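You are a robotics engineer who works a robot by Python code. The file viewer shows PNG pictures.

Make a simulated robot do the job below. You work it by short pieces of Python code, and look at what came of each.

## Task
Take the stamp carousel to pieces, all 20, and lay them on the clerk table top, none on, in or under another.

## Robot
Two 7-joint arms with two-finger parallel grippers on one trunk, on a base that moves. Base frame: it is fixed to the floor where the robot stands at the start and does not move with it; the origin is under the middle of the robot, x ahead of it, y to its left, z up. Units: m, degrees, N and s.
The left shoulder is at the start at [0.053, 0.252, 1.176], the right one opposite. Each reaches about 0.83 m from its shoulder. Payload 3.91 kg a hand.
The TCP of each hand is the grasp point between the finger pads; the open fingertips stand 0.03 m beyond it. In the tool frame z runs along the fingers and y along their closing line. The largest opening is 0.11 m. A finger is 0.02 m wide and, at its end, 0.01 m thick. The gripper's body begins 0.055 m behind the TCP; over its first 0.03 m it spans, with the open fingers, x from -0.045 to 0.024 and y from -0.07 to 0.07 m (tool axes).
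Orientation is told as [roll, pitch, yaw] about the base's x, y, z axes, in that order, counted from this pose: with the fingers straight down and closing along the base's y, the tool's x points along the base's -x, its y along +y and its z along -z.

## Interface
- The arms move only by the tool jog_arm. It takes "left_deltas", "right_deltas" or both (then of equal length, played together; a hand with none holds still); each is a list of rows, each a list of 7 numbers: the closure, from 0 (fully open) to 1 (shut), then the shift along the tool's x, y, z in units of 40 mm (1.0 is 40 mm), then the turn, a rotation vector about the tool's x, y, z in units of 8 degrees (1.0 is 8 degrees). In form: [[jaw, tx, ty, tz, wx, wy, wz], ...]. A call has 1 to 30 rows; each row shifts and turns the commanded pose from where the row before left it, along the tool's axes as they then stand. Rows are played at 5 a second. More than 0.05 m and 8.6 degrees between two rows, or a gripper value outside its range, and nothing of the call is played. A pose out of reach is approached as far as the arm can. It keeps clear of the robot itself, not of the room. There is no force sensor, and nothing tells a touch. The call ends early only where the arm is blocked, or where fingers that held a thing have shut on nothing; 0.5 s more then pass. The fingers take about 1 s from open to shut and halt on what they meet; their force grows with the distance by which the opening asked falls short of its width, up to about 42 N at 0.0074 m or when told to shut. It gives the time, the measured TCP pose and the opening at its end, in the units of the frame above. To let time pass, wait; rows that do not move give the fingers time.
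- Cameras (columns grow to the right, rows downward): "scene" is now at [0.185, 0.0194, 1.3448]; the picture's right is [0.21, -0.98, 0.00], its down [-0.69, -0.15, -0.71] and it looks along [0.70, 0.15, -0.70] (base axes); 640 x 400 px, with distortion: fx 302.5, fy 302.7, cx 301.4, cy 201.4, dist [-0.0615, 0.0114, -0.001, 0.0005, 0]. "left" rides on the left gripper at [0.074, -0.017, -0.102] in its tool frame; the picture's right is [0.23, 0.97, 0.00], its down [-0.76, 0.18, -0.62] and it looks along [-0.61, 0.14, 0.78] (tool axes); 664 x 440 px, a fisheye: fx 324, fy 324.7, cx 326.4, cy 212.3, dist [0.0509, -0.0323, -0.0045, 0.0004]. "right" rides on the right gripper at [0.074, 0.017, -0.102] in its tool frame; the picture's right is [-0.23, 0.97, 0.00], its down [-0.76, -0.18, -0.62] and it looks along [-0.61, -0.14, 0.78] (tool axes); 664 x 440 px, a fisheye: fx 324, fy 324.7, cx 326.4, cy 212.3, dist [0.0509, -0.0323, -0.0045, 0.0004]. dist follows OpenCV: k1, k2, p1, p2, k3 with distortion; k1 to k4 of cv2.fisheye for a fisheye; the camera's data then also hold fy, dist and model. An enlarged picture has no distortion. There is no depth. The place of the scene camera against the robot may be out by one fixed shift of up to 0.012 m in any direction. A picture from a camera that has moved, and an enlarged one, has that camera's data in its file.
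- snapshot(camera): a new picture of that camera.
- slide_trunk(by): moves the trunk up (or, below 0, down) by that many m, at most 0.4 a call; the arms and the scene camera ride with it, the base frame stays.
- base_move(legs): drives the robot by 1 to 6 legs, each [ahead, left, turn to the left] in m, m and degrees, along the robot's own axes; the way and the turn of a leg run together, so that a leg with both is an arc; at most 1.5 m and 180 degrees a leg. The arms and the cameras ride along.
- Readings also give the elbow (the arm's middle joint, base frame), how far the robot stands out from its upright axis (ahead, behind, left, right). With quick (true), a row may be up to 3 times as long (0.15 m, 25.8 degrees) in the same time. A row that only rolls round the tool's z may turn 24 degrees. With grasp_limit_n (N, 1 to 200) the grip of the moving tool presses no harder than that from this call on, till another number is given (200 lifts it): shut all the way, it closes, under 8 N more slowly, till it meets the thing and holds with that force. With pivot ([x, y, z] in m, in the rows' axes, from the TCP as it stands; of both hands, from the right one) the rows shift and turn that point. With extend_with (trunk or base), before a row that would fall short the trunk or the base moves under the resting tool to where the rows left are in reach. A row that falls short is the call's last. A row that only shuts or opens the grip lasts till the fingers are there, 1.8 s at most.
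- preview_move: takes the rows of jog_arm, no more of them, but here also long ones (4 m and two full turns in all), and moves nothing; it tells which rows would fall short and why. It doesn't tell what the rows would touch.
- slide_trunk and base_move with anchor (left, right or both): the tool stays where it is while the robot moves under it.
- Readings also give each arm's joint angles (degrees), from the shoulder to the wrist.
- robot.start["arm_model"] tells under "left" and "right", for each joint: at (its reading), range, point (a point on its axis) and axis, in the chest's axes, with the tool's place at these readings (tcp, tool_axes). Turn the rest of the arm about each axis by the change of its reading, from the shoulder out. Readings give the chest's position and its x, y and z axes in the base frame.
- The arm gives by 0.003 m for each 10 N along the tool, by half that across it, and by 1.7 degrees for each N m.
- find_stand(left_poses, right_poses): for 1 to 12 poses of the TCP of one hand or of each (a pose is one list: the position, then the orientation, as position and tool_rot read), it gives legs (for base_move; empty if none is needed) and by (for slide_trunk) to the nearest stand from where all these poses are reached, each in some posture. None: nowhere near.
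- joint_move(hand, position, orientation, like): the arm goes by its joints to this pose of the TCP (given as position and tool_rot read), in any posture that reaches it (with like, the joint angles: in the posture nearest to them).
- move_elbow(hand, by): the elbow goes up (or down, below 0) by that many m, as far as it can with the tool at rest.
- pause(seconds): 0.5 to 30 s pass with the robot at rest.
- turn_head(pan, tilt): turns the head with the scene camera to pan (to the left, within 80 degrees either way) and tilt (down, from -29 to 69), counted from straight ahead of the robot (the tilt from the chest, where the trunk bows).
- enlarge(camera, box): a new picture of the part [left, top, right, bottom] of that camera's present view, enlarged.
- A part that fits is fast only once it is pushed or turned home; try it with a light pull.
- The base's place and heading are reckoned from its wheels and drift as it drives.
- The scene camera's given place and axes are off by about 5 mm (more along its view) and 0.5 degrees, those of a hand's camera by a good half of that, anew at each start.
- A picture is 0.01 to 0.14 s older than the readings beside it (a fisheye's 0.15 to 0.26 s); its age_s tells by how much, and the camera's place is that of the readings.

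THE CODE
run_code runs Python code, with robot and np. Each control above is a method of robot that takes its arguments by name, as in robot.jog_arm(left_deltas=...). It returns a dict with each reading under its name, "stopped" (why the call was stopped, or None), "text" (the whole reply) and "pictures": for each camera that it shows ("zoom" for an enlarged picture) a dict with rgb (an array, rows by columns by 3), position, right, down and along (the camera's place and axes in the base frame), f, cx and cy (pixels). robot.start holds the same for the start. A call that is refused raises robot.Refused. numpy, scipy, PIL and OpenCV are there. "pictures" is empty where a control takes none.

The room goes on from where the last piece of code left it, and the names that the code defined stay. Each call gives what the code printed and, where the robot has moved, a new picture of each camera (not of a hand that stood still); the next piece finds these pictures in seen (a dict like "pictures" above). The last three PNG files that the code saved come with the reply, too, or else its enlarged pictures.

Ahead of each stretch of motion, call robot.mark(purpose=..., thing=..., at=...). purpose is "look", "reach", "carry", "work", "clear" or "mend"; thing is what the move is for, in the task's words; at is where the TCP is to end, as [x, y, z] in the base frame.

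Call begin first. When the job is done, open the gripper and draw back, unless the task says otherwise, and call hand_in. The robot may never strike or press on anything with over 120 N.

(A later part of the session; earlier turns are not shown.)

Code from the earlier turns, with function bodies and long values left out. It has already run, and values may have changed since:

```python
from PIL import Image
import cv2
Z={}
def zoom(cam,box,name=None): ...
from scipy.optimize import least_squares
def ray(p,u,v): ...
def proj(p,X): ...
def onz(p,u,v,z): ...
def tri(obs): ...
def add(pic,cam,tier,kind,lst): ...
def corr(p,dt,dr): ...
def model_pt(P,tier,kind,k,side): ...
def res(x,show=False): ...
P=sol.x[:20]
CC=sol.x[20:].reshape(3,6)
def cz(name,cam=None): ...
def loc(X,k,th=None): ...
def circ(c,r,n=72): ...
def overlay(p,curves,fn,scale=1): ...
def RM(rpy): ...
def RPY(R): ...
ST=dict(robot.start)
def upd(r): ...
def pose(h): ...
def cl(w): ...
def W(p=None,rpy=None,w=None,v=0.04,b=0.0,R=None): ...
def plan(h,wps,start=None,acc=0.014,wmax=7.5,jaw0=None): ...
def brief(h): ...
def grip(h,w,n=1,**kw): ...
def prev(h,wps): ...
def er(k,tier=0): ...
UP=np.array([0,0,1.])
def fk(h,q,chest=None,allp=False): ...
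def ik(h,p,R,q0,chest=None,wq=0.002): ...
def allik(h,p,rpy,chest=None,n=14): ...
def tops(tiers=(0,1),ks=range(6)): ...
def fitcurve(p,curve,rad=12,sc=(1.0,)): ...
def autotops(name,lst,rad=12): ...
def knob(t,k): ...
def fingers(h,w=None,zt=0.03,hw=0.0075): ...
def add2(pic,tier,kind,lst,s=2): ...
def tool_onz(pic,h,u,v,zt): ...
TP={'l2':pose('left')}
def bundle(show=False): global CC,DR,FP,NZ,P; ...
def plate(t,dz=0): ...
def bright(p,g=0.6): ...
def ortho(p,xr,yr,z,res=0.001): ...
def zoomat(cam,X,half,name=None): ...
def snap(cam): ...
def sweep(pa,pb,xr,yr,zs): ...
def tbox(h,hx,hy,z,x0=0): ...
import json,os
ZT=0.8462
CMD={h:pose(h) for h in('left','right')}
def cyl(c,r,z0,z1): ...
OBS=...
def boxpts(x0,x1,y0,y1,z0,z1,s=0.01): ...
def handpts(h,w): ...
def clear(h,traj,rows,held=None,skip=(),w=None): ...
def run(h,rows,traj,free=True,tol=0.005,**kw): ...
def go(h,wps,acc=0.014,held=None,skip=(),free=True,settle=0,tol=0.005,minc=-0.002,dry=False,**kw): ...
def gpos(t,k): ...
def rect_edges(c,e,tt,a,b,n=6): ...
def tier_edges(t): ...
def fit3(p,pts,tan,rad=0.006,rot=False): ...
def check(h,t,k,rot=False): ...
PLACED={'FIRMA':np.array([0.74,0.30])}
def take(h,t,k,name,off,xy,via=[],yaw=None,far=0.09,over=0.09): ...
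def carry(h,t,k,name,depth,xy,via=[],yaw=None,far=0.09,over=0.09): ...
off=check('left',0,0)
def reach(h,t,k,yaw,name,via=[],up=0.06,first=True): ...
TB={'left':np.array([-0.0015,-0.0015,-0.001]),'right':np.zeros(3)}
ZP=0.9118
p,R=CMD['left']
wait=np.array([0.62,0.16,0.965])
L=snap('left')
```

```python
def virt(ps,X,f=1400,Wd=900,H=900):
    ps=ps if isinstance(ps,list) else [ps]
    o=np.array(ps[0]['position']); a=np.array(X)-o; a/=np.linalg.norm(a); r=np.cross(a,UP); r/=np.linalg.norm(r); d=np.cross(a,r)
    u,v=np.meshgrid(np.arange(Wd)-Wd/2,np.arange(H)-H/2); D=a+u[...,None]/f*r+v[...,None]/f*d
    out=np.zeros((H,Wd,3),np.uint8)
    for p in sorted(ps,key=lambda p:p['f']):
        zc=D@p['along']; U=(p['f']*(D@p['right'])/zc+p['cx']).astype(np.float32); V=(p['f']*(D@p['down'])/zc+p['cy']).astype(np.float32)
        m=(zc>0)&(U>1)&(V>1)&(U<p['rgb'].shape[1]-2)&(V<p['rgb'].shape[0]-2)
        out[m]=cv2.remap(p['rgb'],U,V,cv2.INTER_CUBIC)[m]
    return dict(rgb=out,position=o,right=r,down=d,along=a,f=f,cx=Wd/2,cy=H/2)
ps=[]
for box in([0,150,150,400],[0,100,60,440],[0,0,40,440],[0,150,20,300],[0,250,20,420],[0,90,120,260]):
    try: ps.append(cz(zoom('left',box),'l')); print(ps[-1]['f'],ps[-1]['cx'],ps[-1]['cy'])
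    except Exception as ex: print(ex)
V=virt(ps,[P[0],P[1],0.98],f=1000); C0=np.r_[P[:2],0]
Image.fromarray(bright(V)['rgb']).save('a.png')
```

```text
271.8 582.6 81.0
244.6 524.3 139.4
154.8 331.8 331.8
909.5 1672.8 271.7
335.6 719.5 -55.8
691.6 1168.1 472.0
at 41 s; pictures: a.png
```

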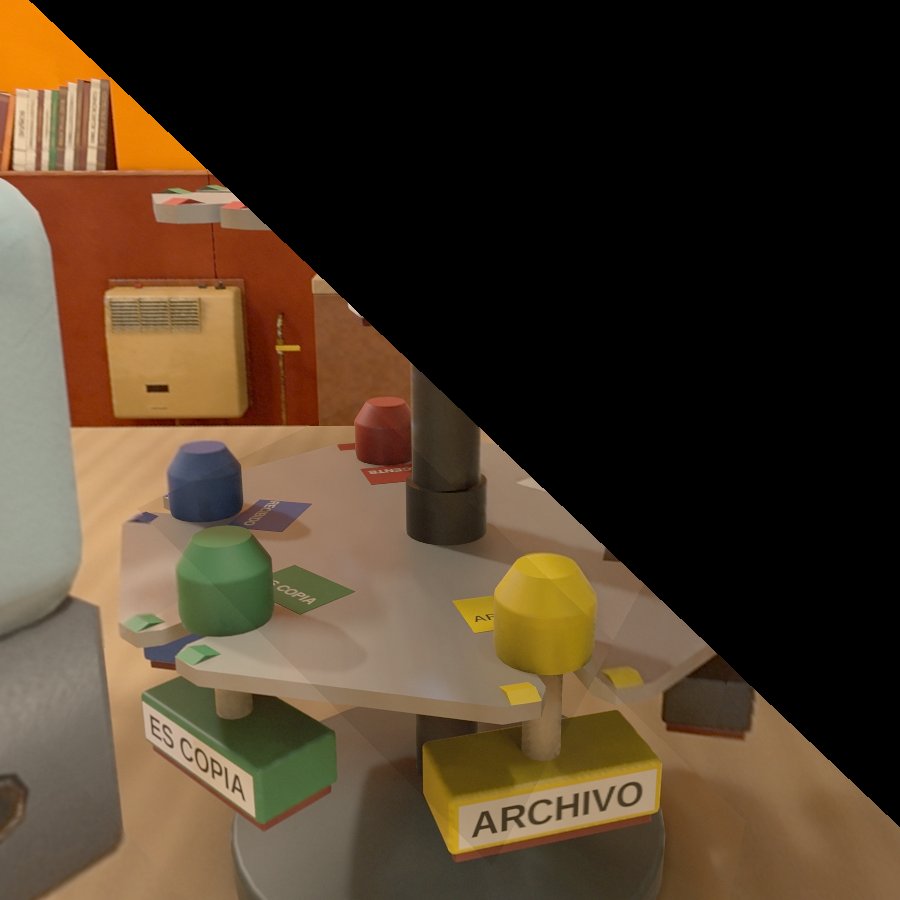

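```python
q0=np.array(ST['right_joint angles'])
tgt=np.array([0.51,-0.15,1.21])
for like in([134,26,-91,106,110,-92,81],[135,26,-93,106,-69,91,-100]):
    q1,e,m,el=ik('right',tgt,RM([0,0,-8]),np.array(like,float)); print(q1.round(0),e,m,el)
    for s in np.linspace(0,1,9):
        p,R,pts=fk('right',q0+(q1-q0)*s,allp=True); print('  ',p,R[:,2].round(2),'wrist',pts[5].round(2),'elbow',pts[3].round(2))
```

```text
[143.  26. -86. 104. 121. -99.  90.] 2.169902557608655e-05 15.503309649394183 [ 0.4406 -0.4436  1.3341]
   [ 0.4984 -0.2787  1.323 ] [-0. -0. -1.] wrist [ 0.5  -0.28  1.51] elbow [ 0.28 -0.49  1.45]
   [ 0.5051 -0.3128  1.3961] [ 0.27  0.64 -0.72] wrist [ 0.45 -0.43  1.53] elbow [ 0.2  -0.56  1.41]
   [ 0.5148 -0.3995  1.4878] [ 0.53  0.84 -0.03] wrist [ 0.41 -0.56  1.49] elbow [ 0.15 -0.62  1.34]
   [ 0.5414 -0.5257  1.5178] [0.66 0.54 0.52] wrist [ 0.42 -0.63  1.42] elbow [ 0.16 -0.65  1.25]
   [ 0.6182 -0.5878  1.4606] [0.81 0.19 0.55] wrist [ 0.46 -0.62  1.36] elbow [ 0.21 -0.65  1.18]
   [ 0.7088 -0.5021  1.3765] [0.94 0.25 0.22] wrist [ 0.53 -0.55  1.33] elbow [ 0.29 -0.63  1.15]
   [ 0.7182 -0.3168  1.3098] [ 0.78  0.57 -0.25] wrist [ 0.57 -0.42  1.36] elbow [ 0.38 -0.59  1.18]
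   [ 0.6254 -0.1727  1.2491] [ 0.35  0.57 -0.74] wrist [ 0.56 -0.28  1.39] elbow [ 0.43 -0.52  1.25]
   [ 0.51 -0.15  1.21] [ 0.  0. -1.] wrist [ 0.51 -0.15  1.4 ] elbow [ 0.44 -0.44  1.33]
[144.  26. -88. 104. -58.  98. -91.] 1.900897377356814e-05 16.89816813674375 [ 0.4363 -0.4439  1.341 ]
   [ 0.4984 -0.2787  1.323 ] [-0. -0. -1.] wrist [ 0.5  -0.28  1.51] elbow [ 0.28 -0.49  1.45]
   [ 0.4797 -0.4068  1.3467] [ 0.14  0.15 -0.98] wrist [ 0.45 -0.44  1.53] elbow [ 0.2  -0.56  1.41]
   [ 0.4569 -0.4966  1.3196] [ 0.23  0.34 -0.91] wrist [ 0.41 -0.56  1.49] elbow [ 0.15 -0.62  1.33]
   [ 0.4618 -0.5268  1.2647] [ 0.25  0.54 -0.81] wrist [ 0.41 -0.63  1.42] elbow [ 0.16 -0.65  1.25]
   [ 0.495  -0.4934  1.2191] [ 0.16  0.68 -0.71] wrist [ 0.46 -0.62  1.35] elbow [ 0.21 -0.65  1.18]
   [ 0.5312 -0.4105  1.2036] [ 0.    0.72 -0.69] wrist [ 0.53 -0.55  1.34] elbow [ 0.29 -0.63  1.16]
   [ 0.544  -0.3056  1.2104] [-0.13  0.61 -0.78] wrist [ 0.57 -0.42  1.36] elbow [ 0.38 -0.59  1.18]
   [ 0.53   -0.2103  1.2165] [-0.15  0.36 -0.92] wrist [ 0.56 -0.28  1.39] elbow [ 0.43 -0.52  1.25]
   [ 0.51 -0.15  1.21] [ 0.  0. -1.] wrist [ 0.51 -0.15  1.4 ] elbow [ 0.44 -0.44  1.34]
at 41 s; pictures: none, as the robot has not moved
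```

```python
robot.mark(purpose='reach',thing='FECHA stamp',at=list(gpos(0,3)))
try:
    r=upd(robot.joint_move(hand='right',position=[0.51,-0.13,1.2],orientation=[0,0,-8],like=[140,25,-86,104,118,-99,90])); print(r['text']); CMD['right']=pose('right')
except robot.Refused as ex: print('refused',ex)
```

```text
refused it found no way there; nothing moved
at 41 s; pictures: scene
```

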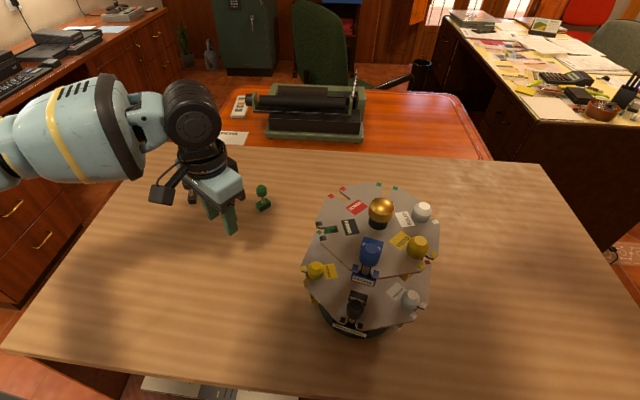

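```python
p0=fk('right',q0)[0]
def dev(q1):
    p1=fk('right',q1)[0]; m=0; zm=9
    for s in np.linspace(0,1,15):
        p=fk('right',q0+(q1-q0)*s)[0]; t=np.clip((p-p0)@(p1-p0)/((p1-p0)@(p1-p0)),0,1); m=max(m,np.linalg.norm(p-p0-t*(p1-p0))); zm=min(zm,p[2])
    return round(m,3),round(zm,3)
for tgt in([0.59,-0.17,1.17],[0.58,-0.3,1.17],[0.56,-0.4,1.2],[0.58,-0.45,1.25]):
  for yaw in(52,112):
    for like in([134,26,-91,106,110,-92,81-yaw],[135,26,-93,106,-69,91,-100-yaw]):
        q1,e,m,el=ik('right',np.array(tgt),RM([0,0,yaw]),np.array(like,float)); print(tgt,yaw,q1.round(0),round(e,4),round(m),dev(q1))
```

```text
[0.59, -0.17, 1.17] 52 [138.  26. -92.  94. 113. -97.  17.] 0.0 18 (np.float64(0.393), np.float64(1.17))
[0.59, -0.17, 1.17] 52 [ 136.   26.  -89.   94.  -68.   99. -162.] 0.0 10 (np.float64(0.293), np.float64(1.151))
[0.59, -0.17, 1.17] 112 [138.  26. -92.  94. 113. -97. -43.] 0.0 18 (np.float64(0.393), np.float64(1.17))
[0.59, -0.17, 1.17] 112 [ 117.   22.  -63.  112.  -81.  115. -172.] 0.1787 0 (np.float64(0.28), np.float64(1.134))
[0.58, -0.3, 1.17] 52 [ 139.   46.  -93.  102.  112. -101.    6.] 0.0 14 (np.float64(0.386), np.float64(1.17))
[0.58, -0.3, 1.17] 52 [ 133.   46.  -85.  103.  -71.  106. -172.] 0.0001 0 (np.float64(0.283), np.float64(1.149))
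[0.58, -0.3, 1.17] 112 [ 139.   46.  -93.  102.  112. -101.  -54.] 0.0 14 (np.float64(0.386), np.float64(1.17))
[0.58, -0.3, 1.17] 112 [ 118.   39.  -63.  122.  -76.  115. -172.] 0.2208 0 (np.float64(0.263), np.float64(1.144))
[0.56, -0.4, 1.2] 52 [ 143.   58.  -93.  102.  112. -109.   -5.] 0.0 6 (np.float64(0.381), np.float64(1.194))
[0.56, -0.4, 1.2] 52 [ 130.   58.  -74.  106.  -73.  115. -172.] 0.0415 0 (np.float64(0.223), np.float64(1.172))
[0.56, -0.4, 1.2] 112 [ 143.   58.  -92.  102.  112. -109.  -65.] 0.0 6 (np.float64(0.381), np.float64(1.193))
[0.56, -0.4, 1.2] 112 [ 123.   52.  -61.  126.  -70.  115. -172.] 0.2708 0 (np.float64(0.224), np.float64(1.17))
[0.58, -0.45, 1.25] 52 [ 150.   56.  -97.   88.  111. -115.  -17.] 0.0 0 (np.float64(0.365), np.float64(1.229))
[0.58, -0.45, 1.25] 52 [ 140.   59.  -81.   99.  -72.  115. -172.] 0.0934 0 (np.float64(0.212), np.float64(1.197))
[0.58, -0.45, 1.25] 112 [ 150.   56.  -97.   88.  111. -115.  -77.] 0.0 0 (np.float64(0.365), np.float64(1.229))
[0.58, -0.45, 1.25] 112 [ 126.   56.  -60.  119.  -68.  115. -172.] 0.323 0 (np.float64(0.208), np.float64(1.203))
at 41 s; pictures: none, as the robot has not moved
```

```python
done=False
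for tgt,yaw in(([0.53,-0.17,1.2],20),([0.53,-0.27,1.2],20),([0.53,-0.36,1.19],10),([0.52,-0.43,1.18],0),([0.50,-0.48,1.18],0)):
    q1,e,m,el=ik('right',np.array(tgt),RM([0,0,yaw]),np.array([135,26,-93,106,-69,91,-100-yaw],float)); print(tgt,q1.round(0),round(e,4),round(m),dev(q1))
    try:
        r=upd(robot.joint_move(hand='right',position=tgt,orientation=[0,0,yaw],like=[float(a) for a in q1])); print(r['text']); CMD['right']=pose('right'); break
    except robot.Refused as ex: print('refused',ex)
```

```text
[0.53, -0.17, 1.2] [ 142.   29.  -88.  104.  -61.   99. -123.] 0.0 16 (np.float64(0.264), np.float64(1.19))
refused it found no way there; nothing moved
[0.53, -0.27, 1.2] [ 142.   44.  -89.  109.  -62.  103. -132.] 0.0 12 (np.float64(0.269), np.float64(1.184))
time: 47.0
left_position: [0.6194, 0.1599, 0.9651]
left_tool_rot: [0.3, -0.1, -30.2]
left_grip_width: 0.0439
left_joint angles: [109.2, 46.3, -89.0, 102.9, 87.0, -89.1, 26.7]
left_elbow: [0.4275, 0.4007, 1.1635]
right_position: [0.5309, -0.2696, 1.2002]
right_tool_rot: [-0.1, 0.0, 20.2]
right_grip_width: 0.1098
right_joint angles: [138.2, 43.8, -83.4, 109.0, -63.8, 106.3, -130.3]
right_elbow: [0.4048, -0.5328, 1.2916]
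trunk travel left (down, up): [-0.436, 0.079]
robot x, y, heading: [0.1255, -0.0696, -0.4]
stands out: [0.55, 0.28, 0.539, 0.528]
chest position: [0.1546, -0.0702, 1.1843]
chest axes: [[0.9228, -0.0036, -0.3853], [0.0039, 1.0, 0.0], [0.3853, -0.0015, 0.9228]]
head pan, tilt: [12.1, 44.7]
at 47 s; pictures: scene, right
```

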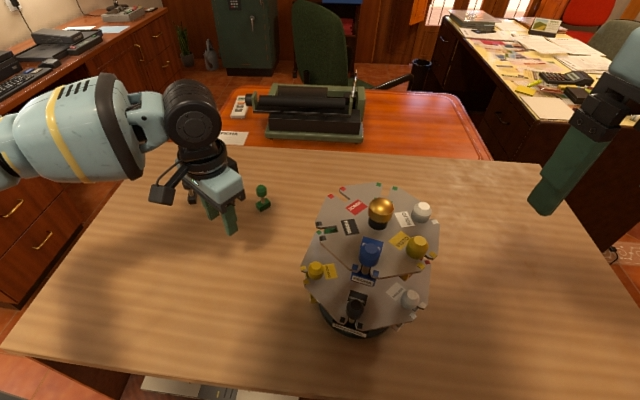

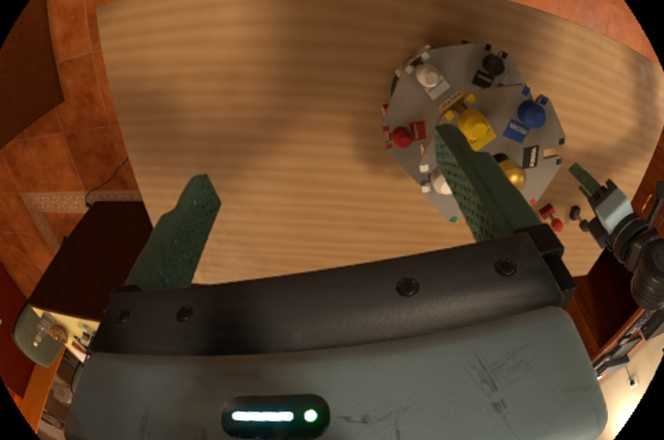

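```python
TB['right']=np.array([0,0,-0.002])
off=reach('right',0,4,52,'VISTO',first=False)
zoom('right',[215,115,415,245],'r8'); TP['r8']=pose('right')
overlay(bright(cz('r8')),fingers('right',w=ST['right_grip_width']+0.001,hw=0.0095),'b.png',2)
```

```text
close: {('hand', 't0'): (0.0048, 10), ('hand', (0, 3)): (0.0108, 10), ('hand', (0, 4)): (0.0077, 8), ('hand', (0, 5)): (0.0126, 10)} of 11
12 rows t=49.6 right p=[0.5326, -0.1443, 1.0876] rot=[0.2, 0.0, 51.7] w=0.044 q=[126.0, 26.6, -87.0, 110.4, -75.6, 94.1, -147.3] elbow=[0.4745, -0.4472, 1.2471] err [-0.0001 -0.0004 -0.0002]
model shift [ 0.0019  0.0001 -0.0024  0.    ] 0.26 -> move [ 0.0025  0.0005 -0.0042] tool [-0.0019 -0.0017  0.0042]
at 50 s; pictures: scene, right, a.png, b.png
```

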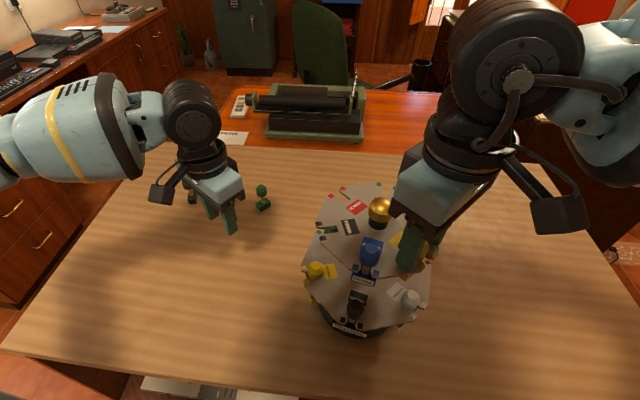

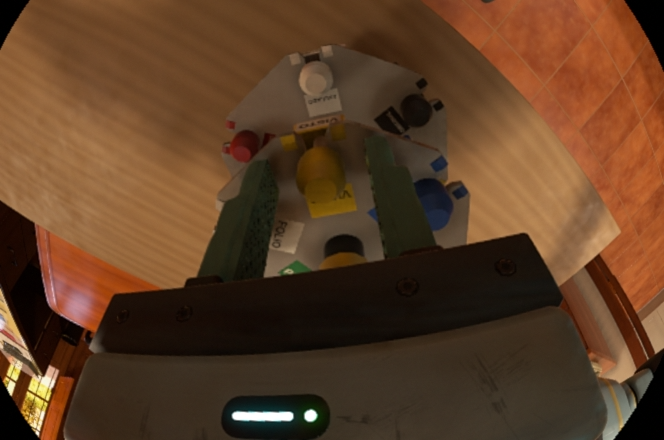

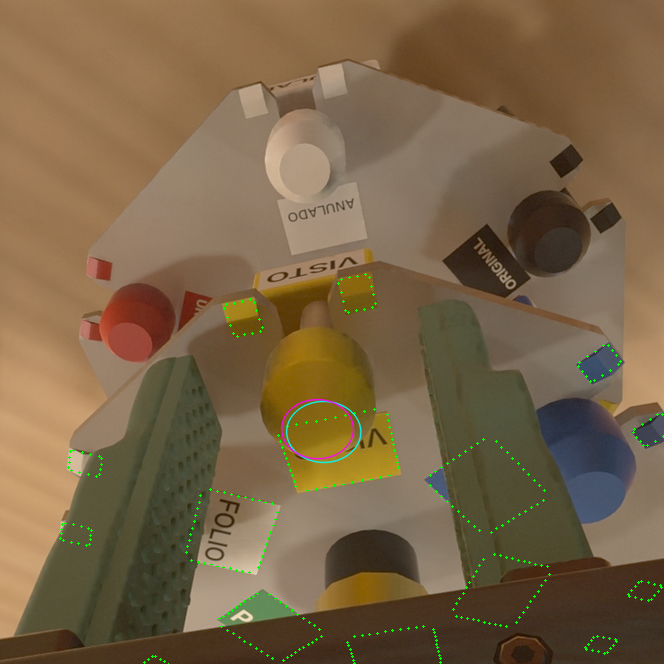

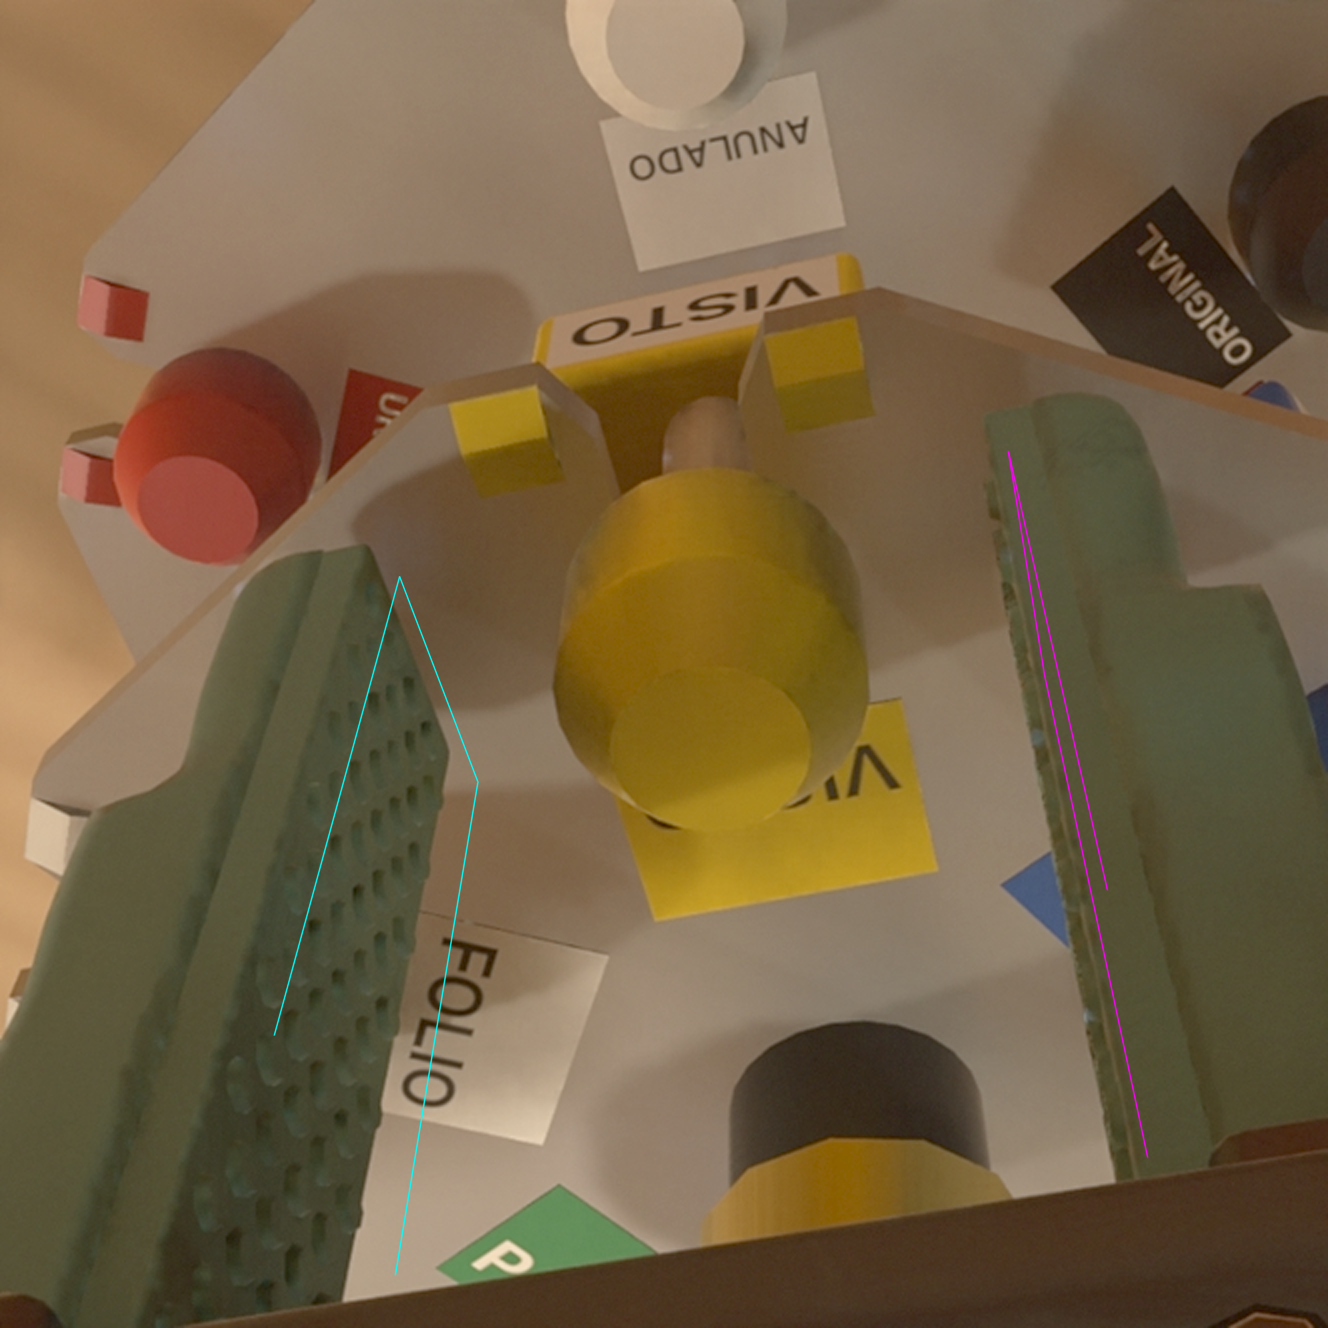

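```python
w=(ST['right_grip_width']+0.0014)/2; p,R=TP['r8']
FR=[([0.0095,-w,0.03],368/2,545/2),([-0.0095,-w,0.03],449/2,752/2),([0.0095,w,0.03],986/2,414/2)]
s=least_squares(lambda d:np.concatenate([proj(corr(Z['r8'],d,CC[1,3:]),p+R@np.array(X))-[u,v] for X,u,v in FR]+[(d-CC[1,:3])/0.003]),CC[1,:3],x_scale=0.001)
print(CC[1,:3],s.x,s.fun); CC[1,:3]=s.x
off=check('right',0,4)
```

```text
[ 0.0017 -0.003  -0.0012] [ 0.0036 -0.0008 -0.0001] [ 0.0369 -0.7195  0.0483  0.3561 -0.0497  0.4067  0.617   0.7327  0.3761]
model shift [ 0.0027  0.0032 -0.0019  0.    ] 0.26 -> move [ 0.0033  0.0036 -0.0037] tool [-0.0048 -0.0004  0.0037]
at 50 s; pictures: a.png
```

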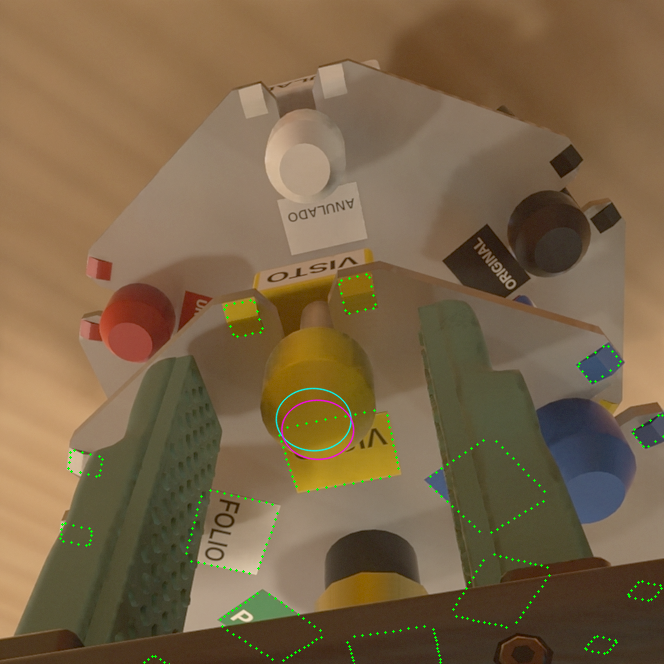

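```python
def take(h,t,k,name,off,xy,via=[],yaw=None,far=0.09,over=0.09):
    p,R=CMD[h]; o=np.array(off,float)
    if abs(o[2])<0.0015 and np.linalg.norm(o[:2])<0.0015: o*=0
    depth=0.013-off[2]+o[2]; rows=[]
    if np.linalg.norm(o)>0: rows.append([cl(0.038)]+list(map(float,R.T@o/0.04))+[0,0,0]); p=p+o
    rows.append([1,0,0,0,0,0,0]); run(h,rows,[(p,R)],grasp_limit_n=18)
    if not 0.019<ST[h+'_grip_width']<0.026: raise RuntimeError('bad grip')
    carry(h,t,k,name,depth,xy,via,yaw,far,over)
take('right',0,4,'VISTO',off,[0.745,-0.46],yaw=0)
```

```text
2 rows t=51.4 right p=[0.5361, -0.1403, 1.084] rot=[0.2, 0.1, 51.7] w=0.0216 q=[125.6, 25.8, -87.3, 109.6, -76.2, 93.8, -147.5] elbow=[0.477, -0.4407, 1.2456] err [ 0.0001  0.0001 -0.    ]
close: {('hand', 't0'): (0.0067, 0), ('hand', (0, 3)): (0.0145, 0), ('held', 't0'): (0.0079, 1), ('held', 'table'): (0.0031, 20)} of 21
21 rows t=56.1 right p=[0.7447, -0.4614, 0.9257] rot=[-0.2, 0.0, -0.2] w=0.0215 q=[108.6, 40.1, -94.4, 56.5, -88.9, 82.6, -163.5] elbow=[0.4451, -0.5151, 1.1549] err [-0.0003 -0.0014  0.0009]
grip right 0.0438 [0.7443, -0.4604, 0.9246] None
at 57 s; pictures: scene, right, 150_zoom.png
```

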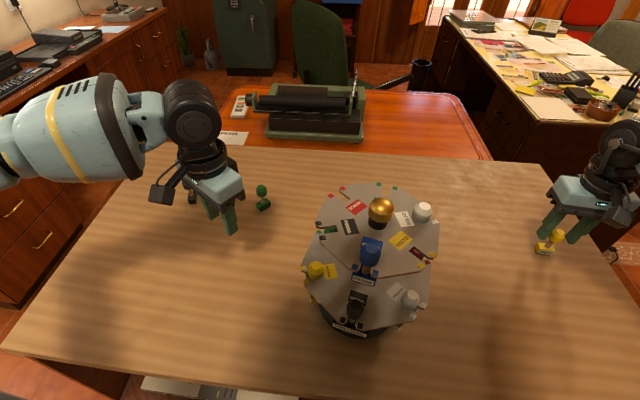

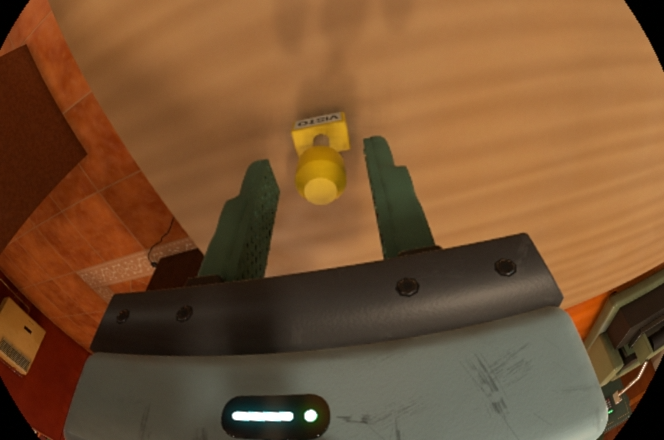

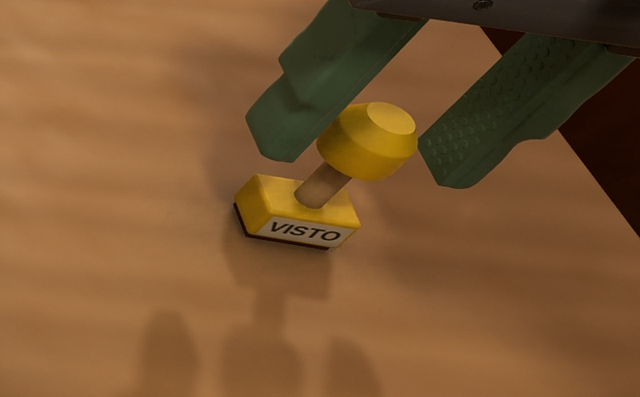

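```python
BB={'left':np.zeros(3),'right':np.array([0.002,0.0018,-0.0018])}; TB['right']=np.array([-0.0015,0,0])
def reach(h,t,k,yaw,name,via=[],up=0.06,first=True):
    p,R=CMD[h]; g=gpos(t,k)+RM([0,0,yaw])@TB[h]+BB[h]
    robot.mark(purpose='reach',thing=name+' stamp',at=list(g))
    go(h,([W(p+UP*0.09,b=0.055)] if first else [])+via+[W(g+UP*up,[0,0,yaw],w=0.044,b=0.04),W(g+UP*0.015,v=0.025,b=0.002),W(g,v=0.008)],settle=1)
    return check(h,t,k)
off=reach('right',0,5,-68,'FOLIO')
```

```text
close: {('hand', 't0'): (0.001, 16), ('hand', (0, 5)): (0.0098, 16), ('hand', 'VISTO'): (0.01, 0)} of 17
18 rows t=60.6 right p=[0.5923, -0.1529, 1.0844] rot=[0.2, 0.2, -68.0] w=0.0437 q=[128.5, 25.1, -93.3, 98.6, -75.4, 91.0, -38.8] elbow=[0.4772, -0.4373, 1.2584] err [-0.0009 -0.001   0.0004]
model shift [ 0.0013 -0.0012  0.0005  0.    ] 0.35 -> move [ 0.0002 -0.0006  0.0019] tool [-0.0007 -0.     -0.0019]
at 61 s; pictures: scene, right, a.png
```

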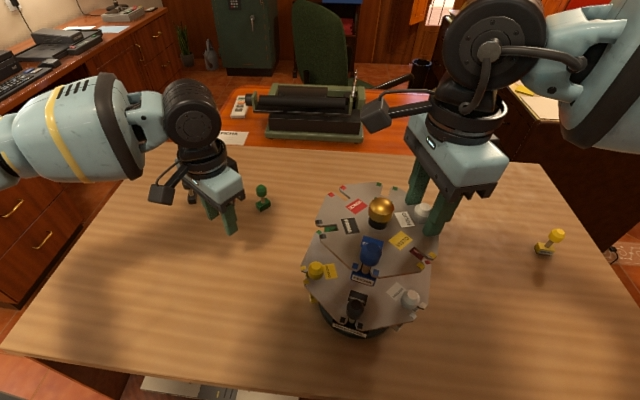

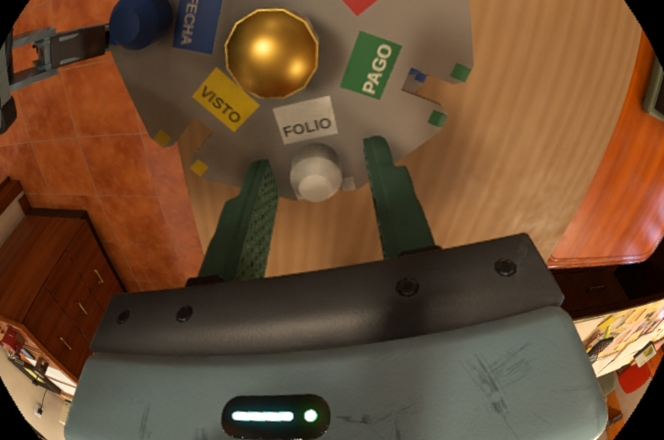

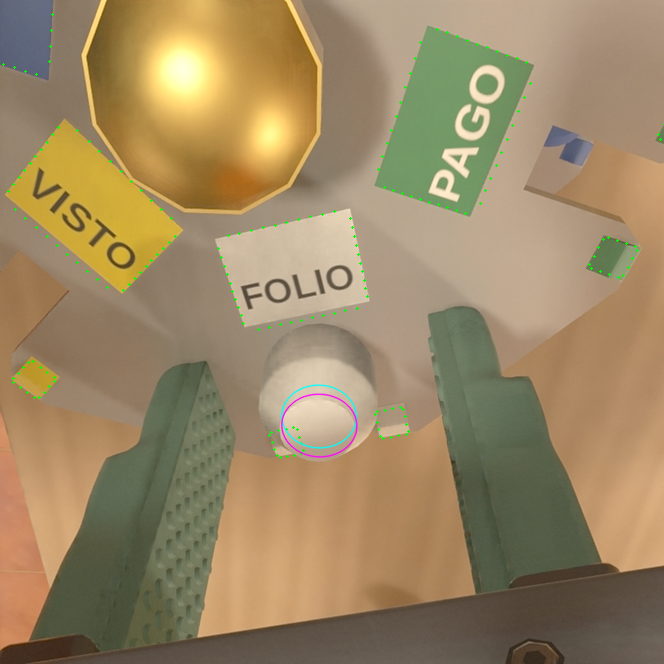

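```python
def tier_edges(t):
    pts=[];tan=[]; c0=np.r_[P[:2],0]
    for k in range(6):
        e=er(k,t); tt=np.cross(UP,e)
        for s in(-1,1):
            a,b=rect_edges(model_pt(P,t,'nub',k,s),e,tt,0.0036,0.0031,4); pts+=a;tan+=b
        a,b=rect_edges(c0+e*(P[3+6*t]-0.022)+UP*P[7+6*t],e,tt,0.0088,0.0125,10); pts+=a;tan+=b
    return np.array(pts),np.array(tan)
off=check('right',0,5); zoom('right',[200,0,350,120],'r_brass')
off[2]=np.clip(off[2],-0.0014,0.0014)
take('right',0,5,'FOLIO',off,[0.755,-0.38],yaw=-45)
os.remove('a.png')
```

```text
model shift [ 0.0015 -0.0012  0.0013  0.    ] 0.38 -> move [ 0.0003 -0.0006  0.0027] tool [-0.0007  0.0001 -0.0027]
1 rows t=62.3 right p=[0.5923, -0.153, 1.0842] rot=[0.2, 0.2, -68.0] w=0.0217 q=[128.5, 25.1, -93.2, 98.7, -75.5, 91.0, -38.8] elbow=[0.4753, -0.4375, 1.2601] err [-0.0008 -0.0009  0.0001]
close: {('hand', 't0'): (0.0064, 0), ('held', 't0'): (0.0065, 3), ('held', 'table'): (0.0031, 17)} of 18
18 rows t=66.2 right p=[0.755, -0.38, 0.9253] rot=[-0.2, 0.0, -45.1] w=0.0217 q=[110.1, 32.9, -97.5, 58.0, -87.2, 81.5, -110.0] elbow=[0.4662, -0.4789, 1.158] err [0.     0.     0.0019]
grip right 0.0439 [0.7555, -0.3796, 0.9237] None
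at 67 s; pictures: scene, right, 158_zoom.png, 159_zoom.png, 165_zoom.png
```

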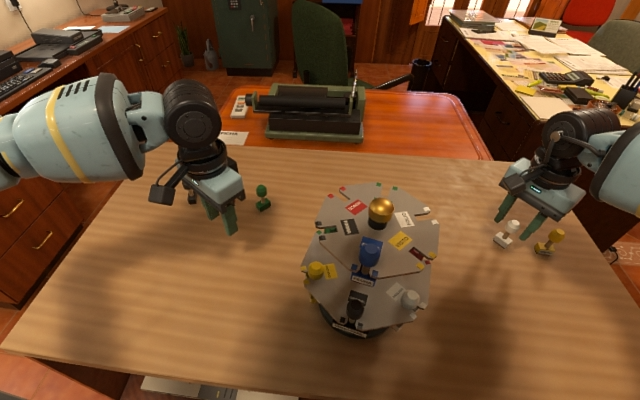

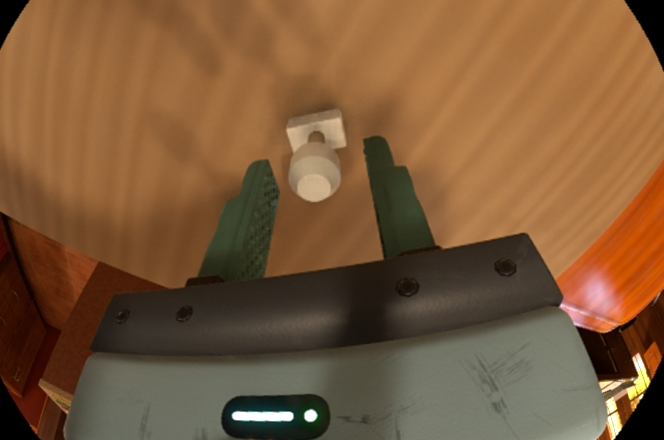

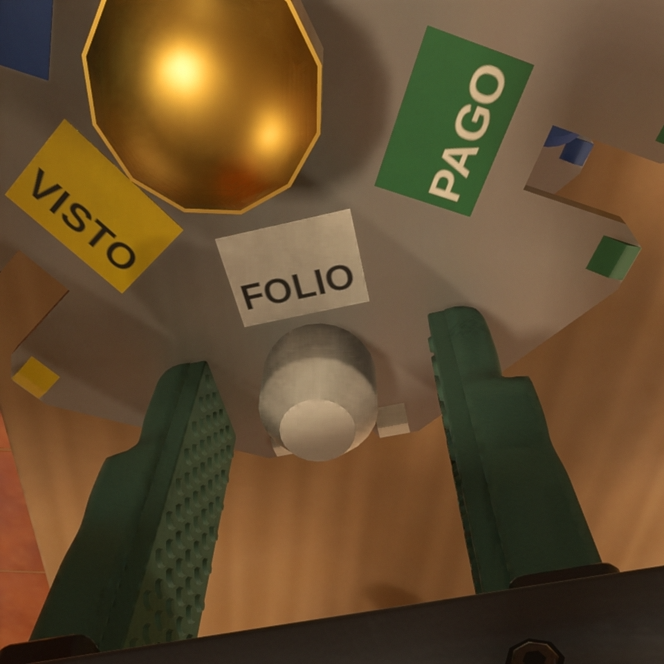

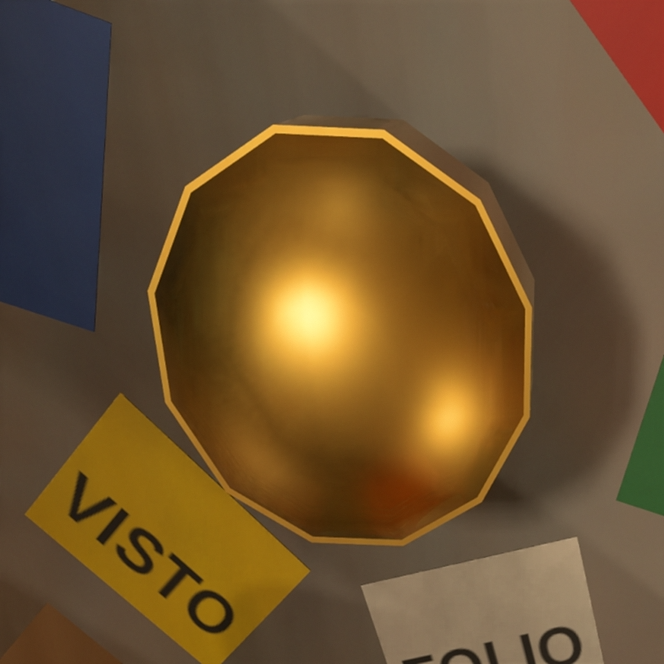

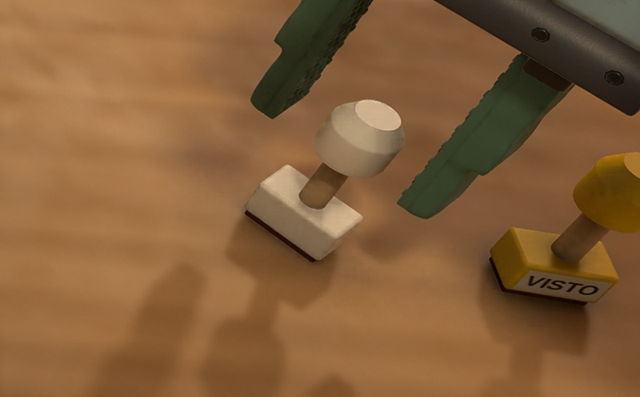

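```python
BB['right']=np.array([0.0018,0.0005,-0.0003]); TB['right']=np.array([-0.002,0,0])
g=gpos(0,3)
off=reach('right',0,3,-8,'FECHA',via=[W([0.55,-0.22,1.13],[0,0,-18],b=0.06)],up=0.06)
```

```text
close: {('hand', 't0'): (0.0025, 17), ('hand', (0, 3)): (0.0097, 17), ('hand', 'FOLIO'): (0.01, 1)} of 18
19 rows t=70.8 right p=[0.515, -0.0899, 1.0855] rot=[0.1, 0.0, -8.2] w=0.0439 q=[129.0, 17.5, -90.1, 107.6, -73.7, 89.8, -81.9] elbow=[0.483, -0.3949, 1.2653] err [ 0.0002 -0.0006  0.    ]
model shift [ 0.0041  0.0003 -0.0008  0.    ] 0.23 -> move [ 0.0007  0.0006 -0.0005] tool [-0.0006  0.0007  0.0005]
at 71 s; pictures: scene, right, a.png
```

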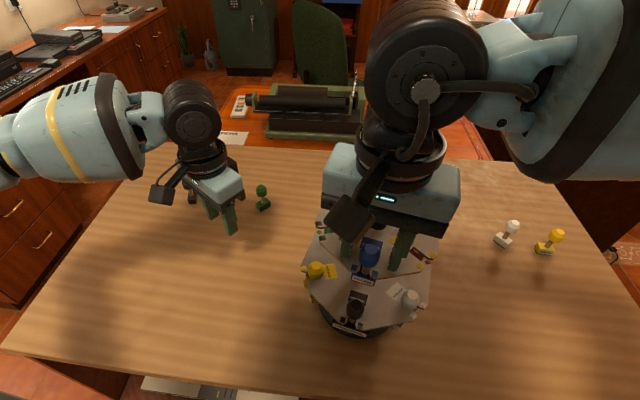

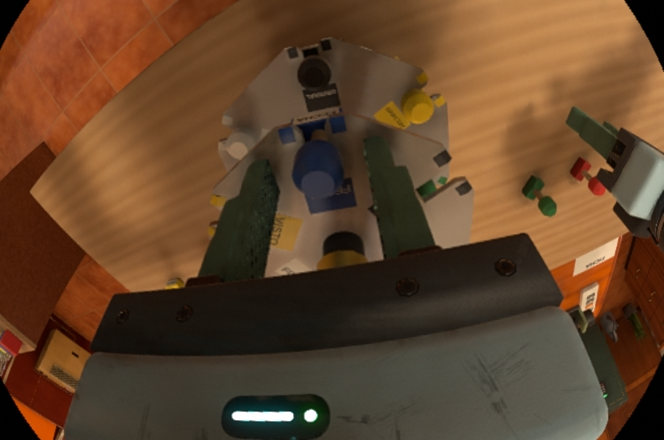

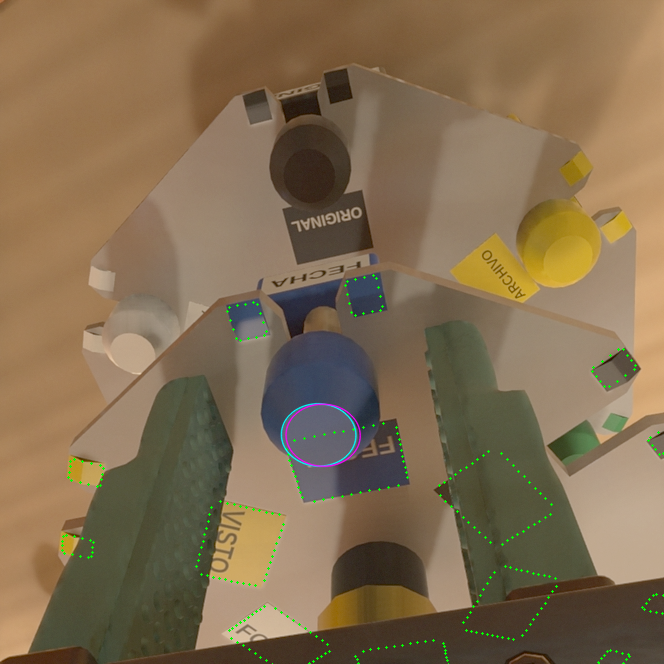

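```python
take('right',0,3,'FECHA',off,[0.76,-0.30],via=[W([0.49,-0.24,1.09],b=0.07)],far=0.07,over=0.1)
```

```text
1 rows t=72.6 right p=[0.5148, -0.0895, 1.0853] rot=[0.1, -0.1, -8.2] w=0.0216 q=[129.0, 17.5, -90.1, 107.7, -73.8, 89.7, -81.8] elbow=[0.483, -0.3949, 1.2653] err [-0.0001 -0.0001 -0.0002]
close: {('hand', 't0'): (0.0079, 0), ('held', 't0'): (0.0071, 3), ('held', 'table'): (0.0031, 22)} of 23
23 rows t=77.6 right p=[0.7595, -0.3006, 0.9249] rot=[0.1, -0.1, -8.2] w=0.0216 q=[109.0, 24.7, -95.4, 56.7, -88.8, 82.3, -139.8] elbow=[0.4865, -0.4331, 1.1556] err [-0.0005 -0.0006 -0.0004]
grip right 0.0437 [0.7596, -0.3006, 0.9249] None
at 78 s; pictures: scene, right, 177_zoom.png
```

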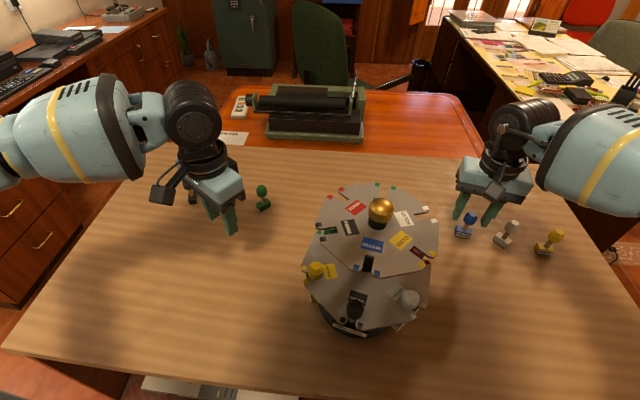

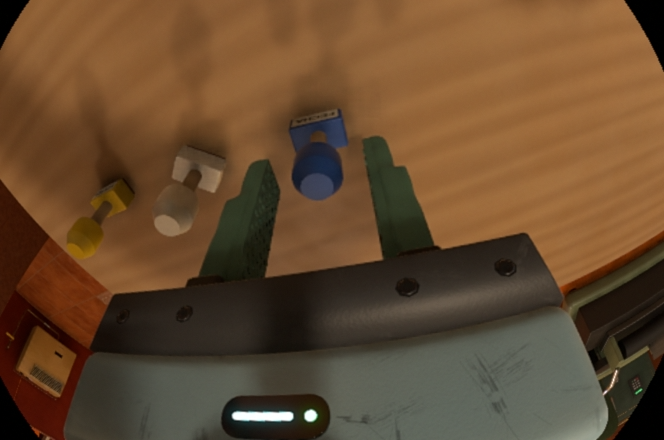

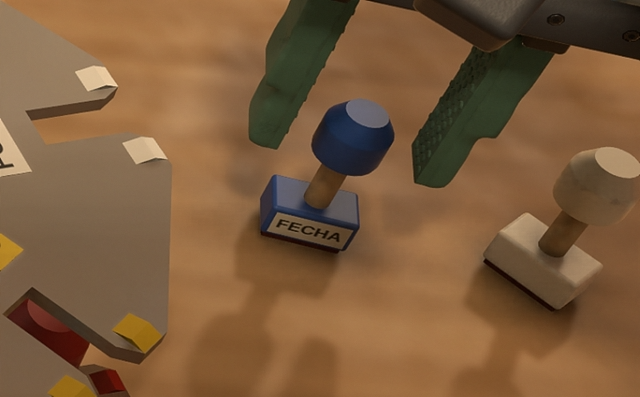

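```python
b=cz('r_brass'); zb=P[4]+0.010
Vx=np.array([onz(b,u,v,zb) for u,v in[(272,125),(385,130),(481,199),(532,306),(529,416),(482,503),(403,546),(311,543),(226,494),(166,403),(148,292),(185,188)]])
c=Vx.mean(0); d=Vx-c; print(c,np.linalg.norm(d,axis=1),np.degrees(np.arctan2(d[:,1],d[:,0]))%30)
s=cz(zoom('scene',[340,185,420,245],'s9'),'s'); C0=np.r_[P[:2],0]
sw=cz(zoom('scene',[300,175,445,340],'s9w'),'s'); d0=fit3(sw,*tier_edges(0),rot=True); d1=fit3(sw,*tier_edges(1),rot=True); print(d0,d1)
cc=C0+d0[0][:3]
overlay(bright(s),[circ(cc+UP*zb,0.015),circ(cc+UP*(zb-0.014),0.015),circ(cc+UP*(P[7]-0.0005),0.0123)],'a.png',2)
print(P)
```

```text
[ 0.5706 -0.0998  1.0828] [0.0153 0.0153 0.0154 0.0153 0.0152 0.0153 0.0153 0.0153 0.0154 0.0152
 0.0152 0.0153] [22.1001 21.6022 21.8436 22.1878 22.1463 21.7369 21.8163 21.6025 22.0821
 21.8965 21.9658 22.0816]
(array([ 0.0012,  0.002 , -0.0004,  0.0016]), np.float64(0.6144937539532654)) (array([ 0.0016,  0.0013, -0.0015,  0.    ]), np.float64(0.37520575509062254))
[ 0.5695 -0.098  -0.1443  0.0586  1.0728  0.0747  0.0118  1.0518 -0.1451
  0.0789  0.9746  0.0949  0.0119  0.9534  0.0278  0.0125  1.0518]
at 78 s; pictures: a.png
```

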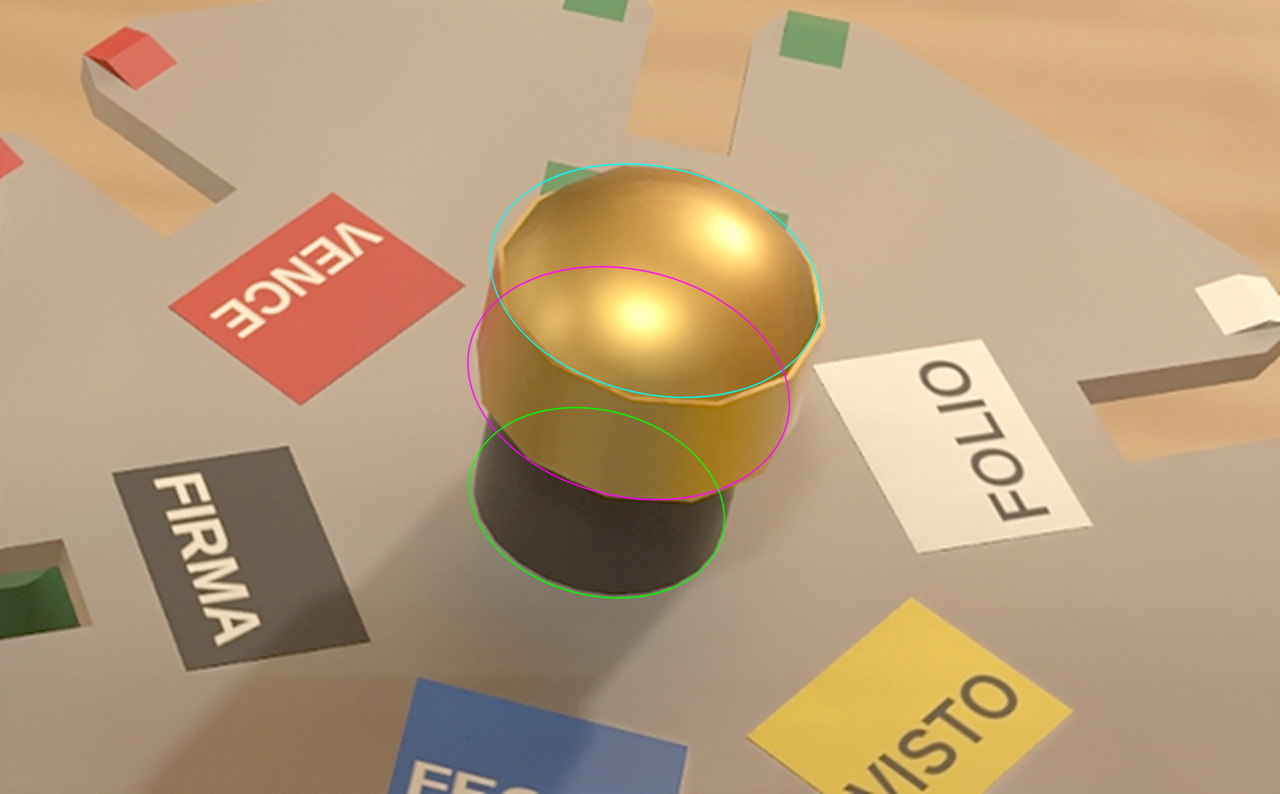

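```python
p,R=CMD['right']; g=np.r_[P[:2],1.100]+RM([0,0,-173])@TB['right']+np.array([0.0015,0.0005,0])
robot.mark(purpose='reach',thing='brass knob of the carousel',at=list(g))
go('right',[W(p+UP*0.045,v=0.025,b=0.01),W(p+UP*0.15+np.array([-0.02,0.02,0]),[0,0,-50],b=0.06),W(g+UP*0.06,[0,0,-165],w=0.048,b=0.04),W(g+UP*0.02,[0,0,-173],v=0.025,b=0.002),W(g,v=0.008)],settle=1)
def centre(h,t=0,zc=None,rad=0.006):
    p,R=pose(h); b=zoomat(h,np.r_[P[:2],P[7+6*t]],170); pts,tan=tier_edges(t); d,s=fit3(b,pts,tan,rad=rad,rot=True)
    c=np.r_[P[:2],0]+d[:3]; print('model shift',d,round(s,2),'-> centre off',(c-p)[:2])
    im=bright(b); pr=pts+d[:3]+np.cross(UP,pts-np.r_[P[:2],0])*d[3]/0.07
    for u,v in proj(b,pr): cv2.circle(im['rgb'],(int(round(u)),int(round(v))),1,(0,255,0),-1)
    overlay(im,[circ(c+UP*(zc or 1.0825),0.015)]+fingers(h,w=ST[h+'_grip_width']+0.0014,hw=0.0095),'a.png',1.5); return d,(c-p)[:2]
d,o=centre('right')
```

```text
close: {('hand', 'post'): (0.0075, 28), ('hand', 'FECHA'): (0.01, 0)} of 29
30 rows t=84.3 right p=[0.5693, -0.098, 1.0983] rot=[0.2, 0.2, -173.2] w=0.0467 q=[136.3, 16.4, -99.1, 96.8, -68.1, 85.7, 70.7] elbow=[0.4747, -0.3909, 1.3017] err [ 0.0003 -0.0003 -0.0017]
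model shift [-0.0004 -0.0005 -0.0039  0.0016] 0.43 -> centre off [-0.0002 -0.0005]
at 84 s; pictures: scene, right, a.png
```

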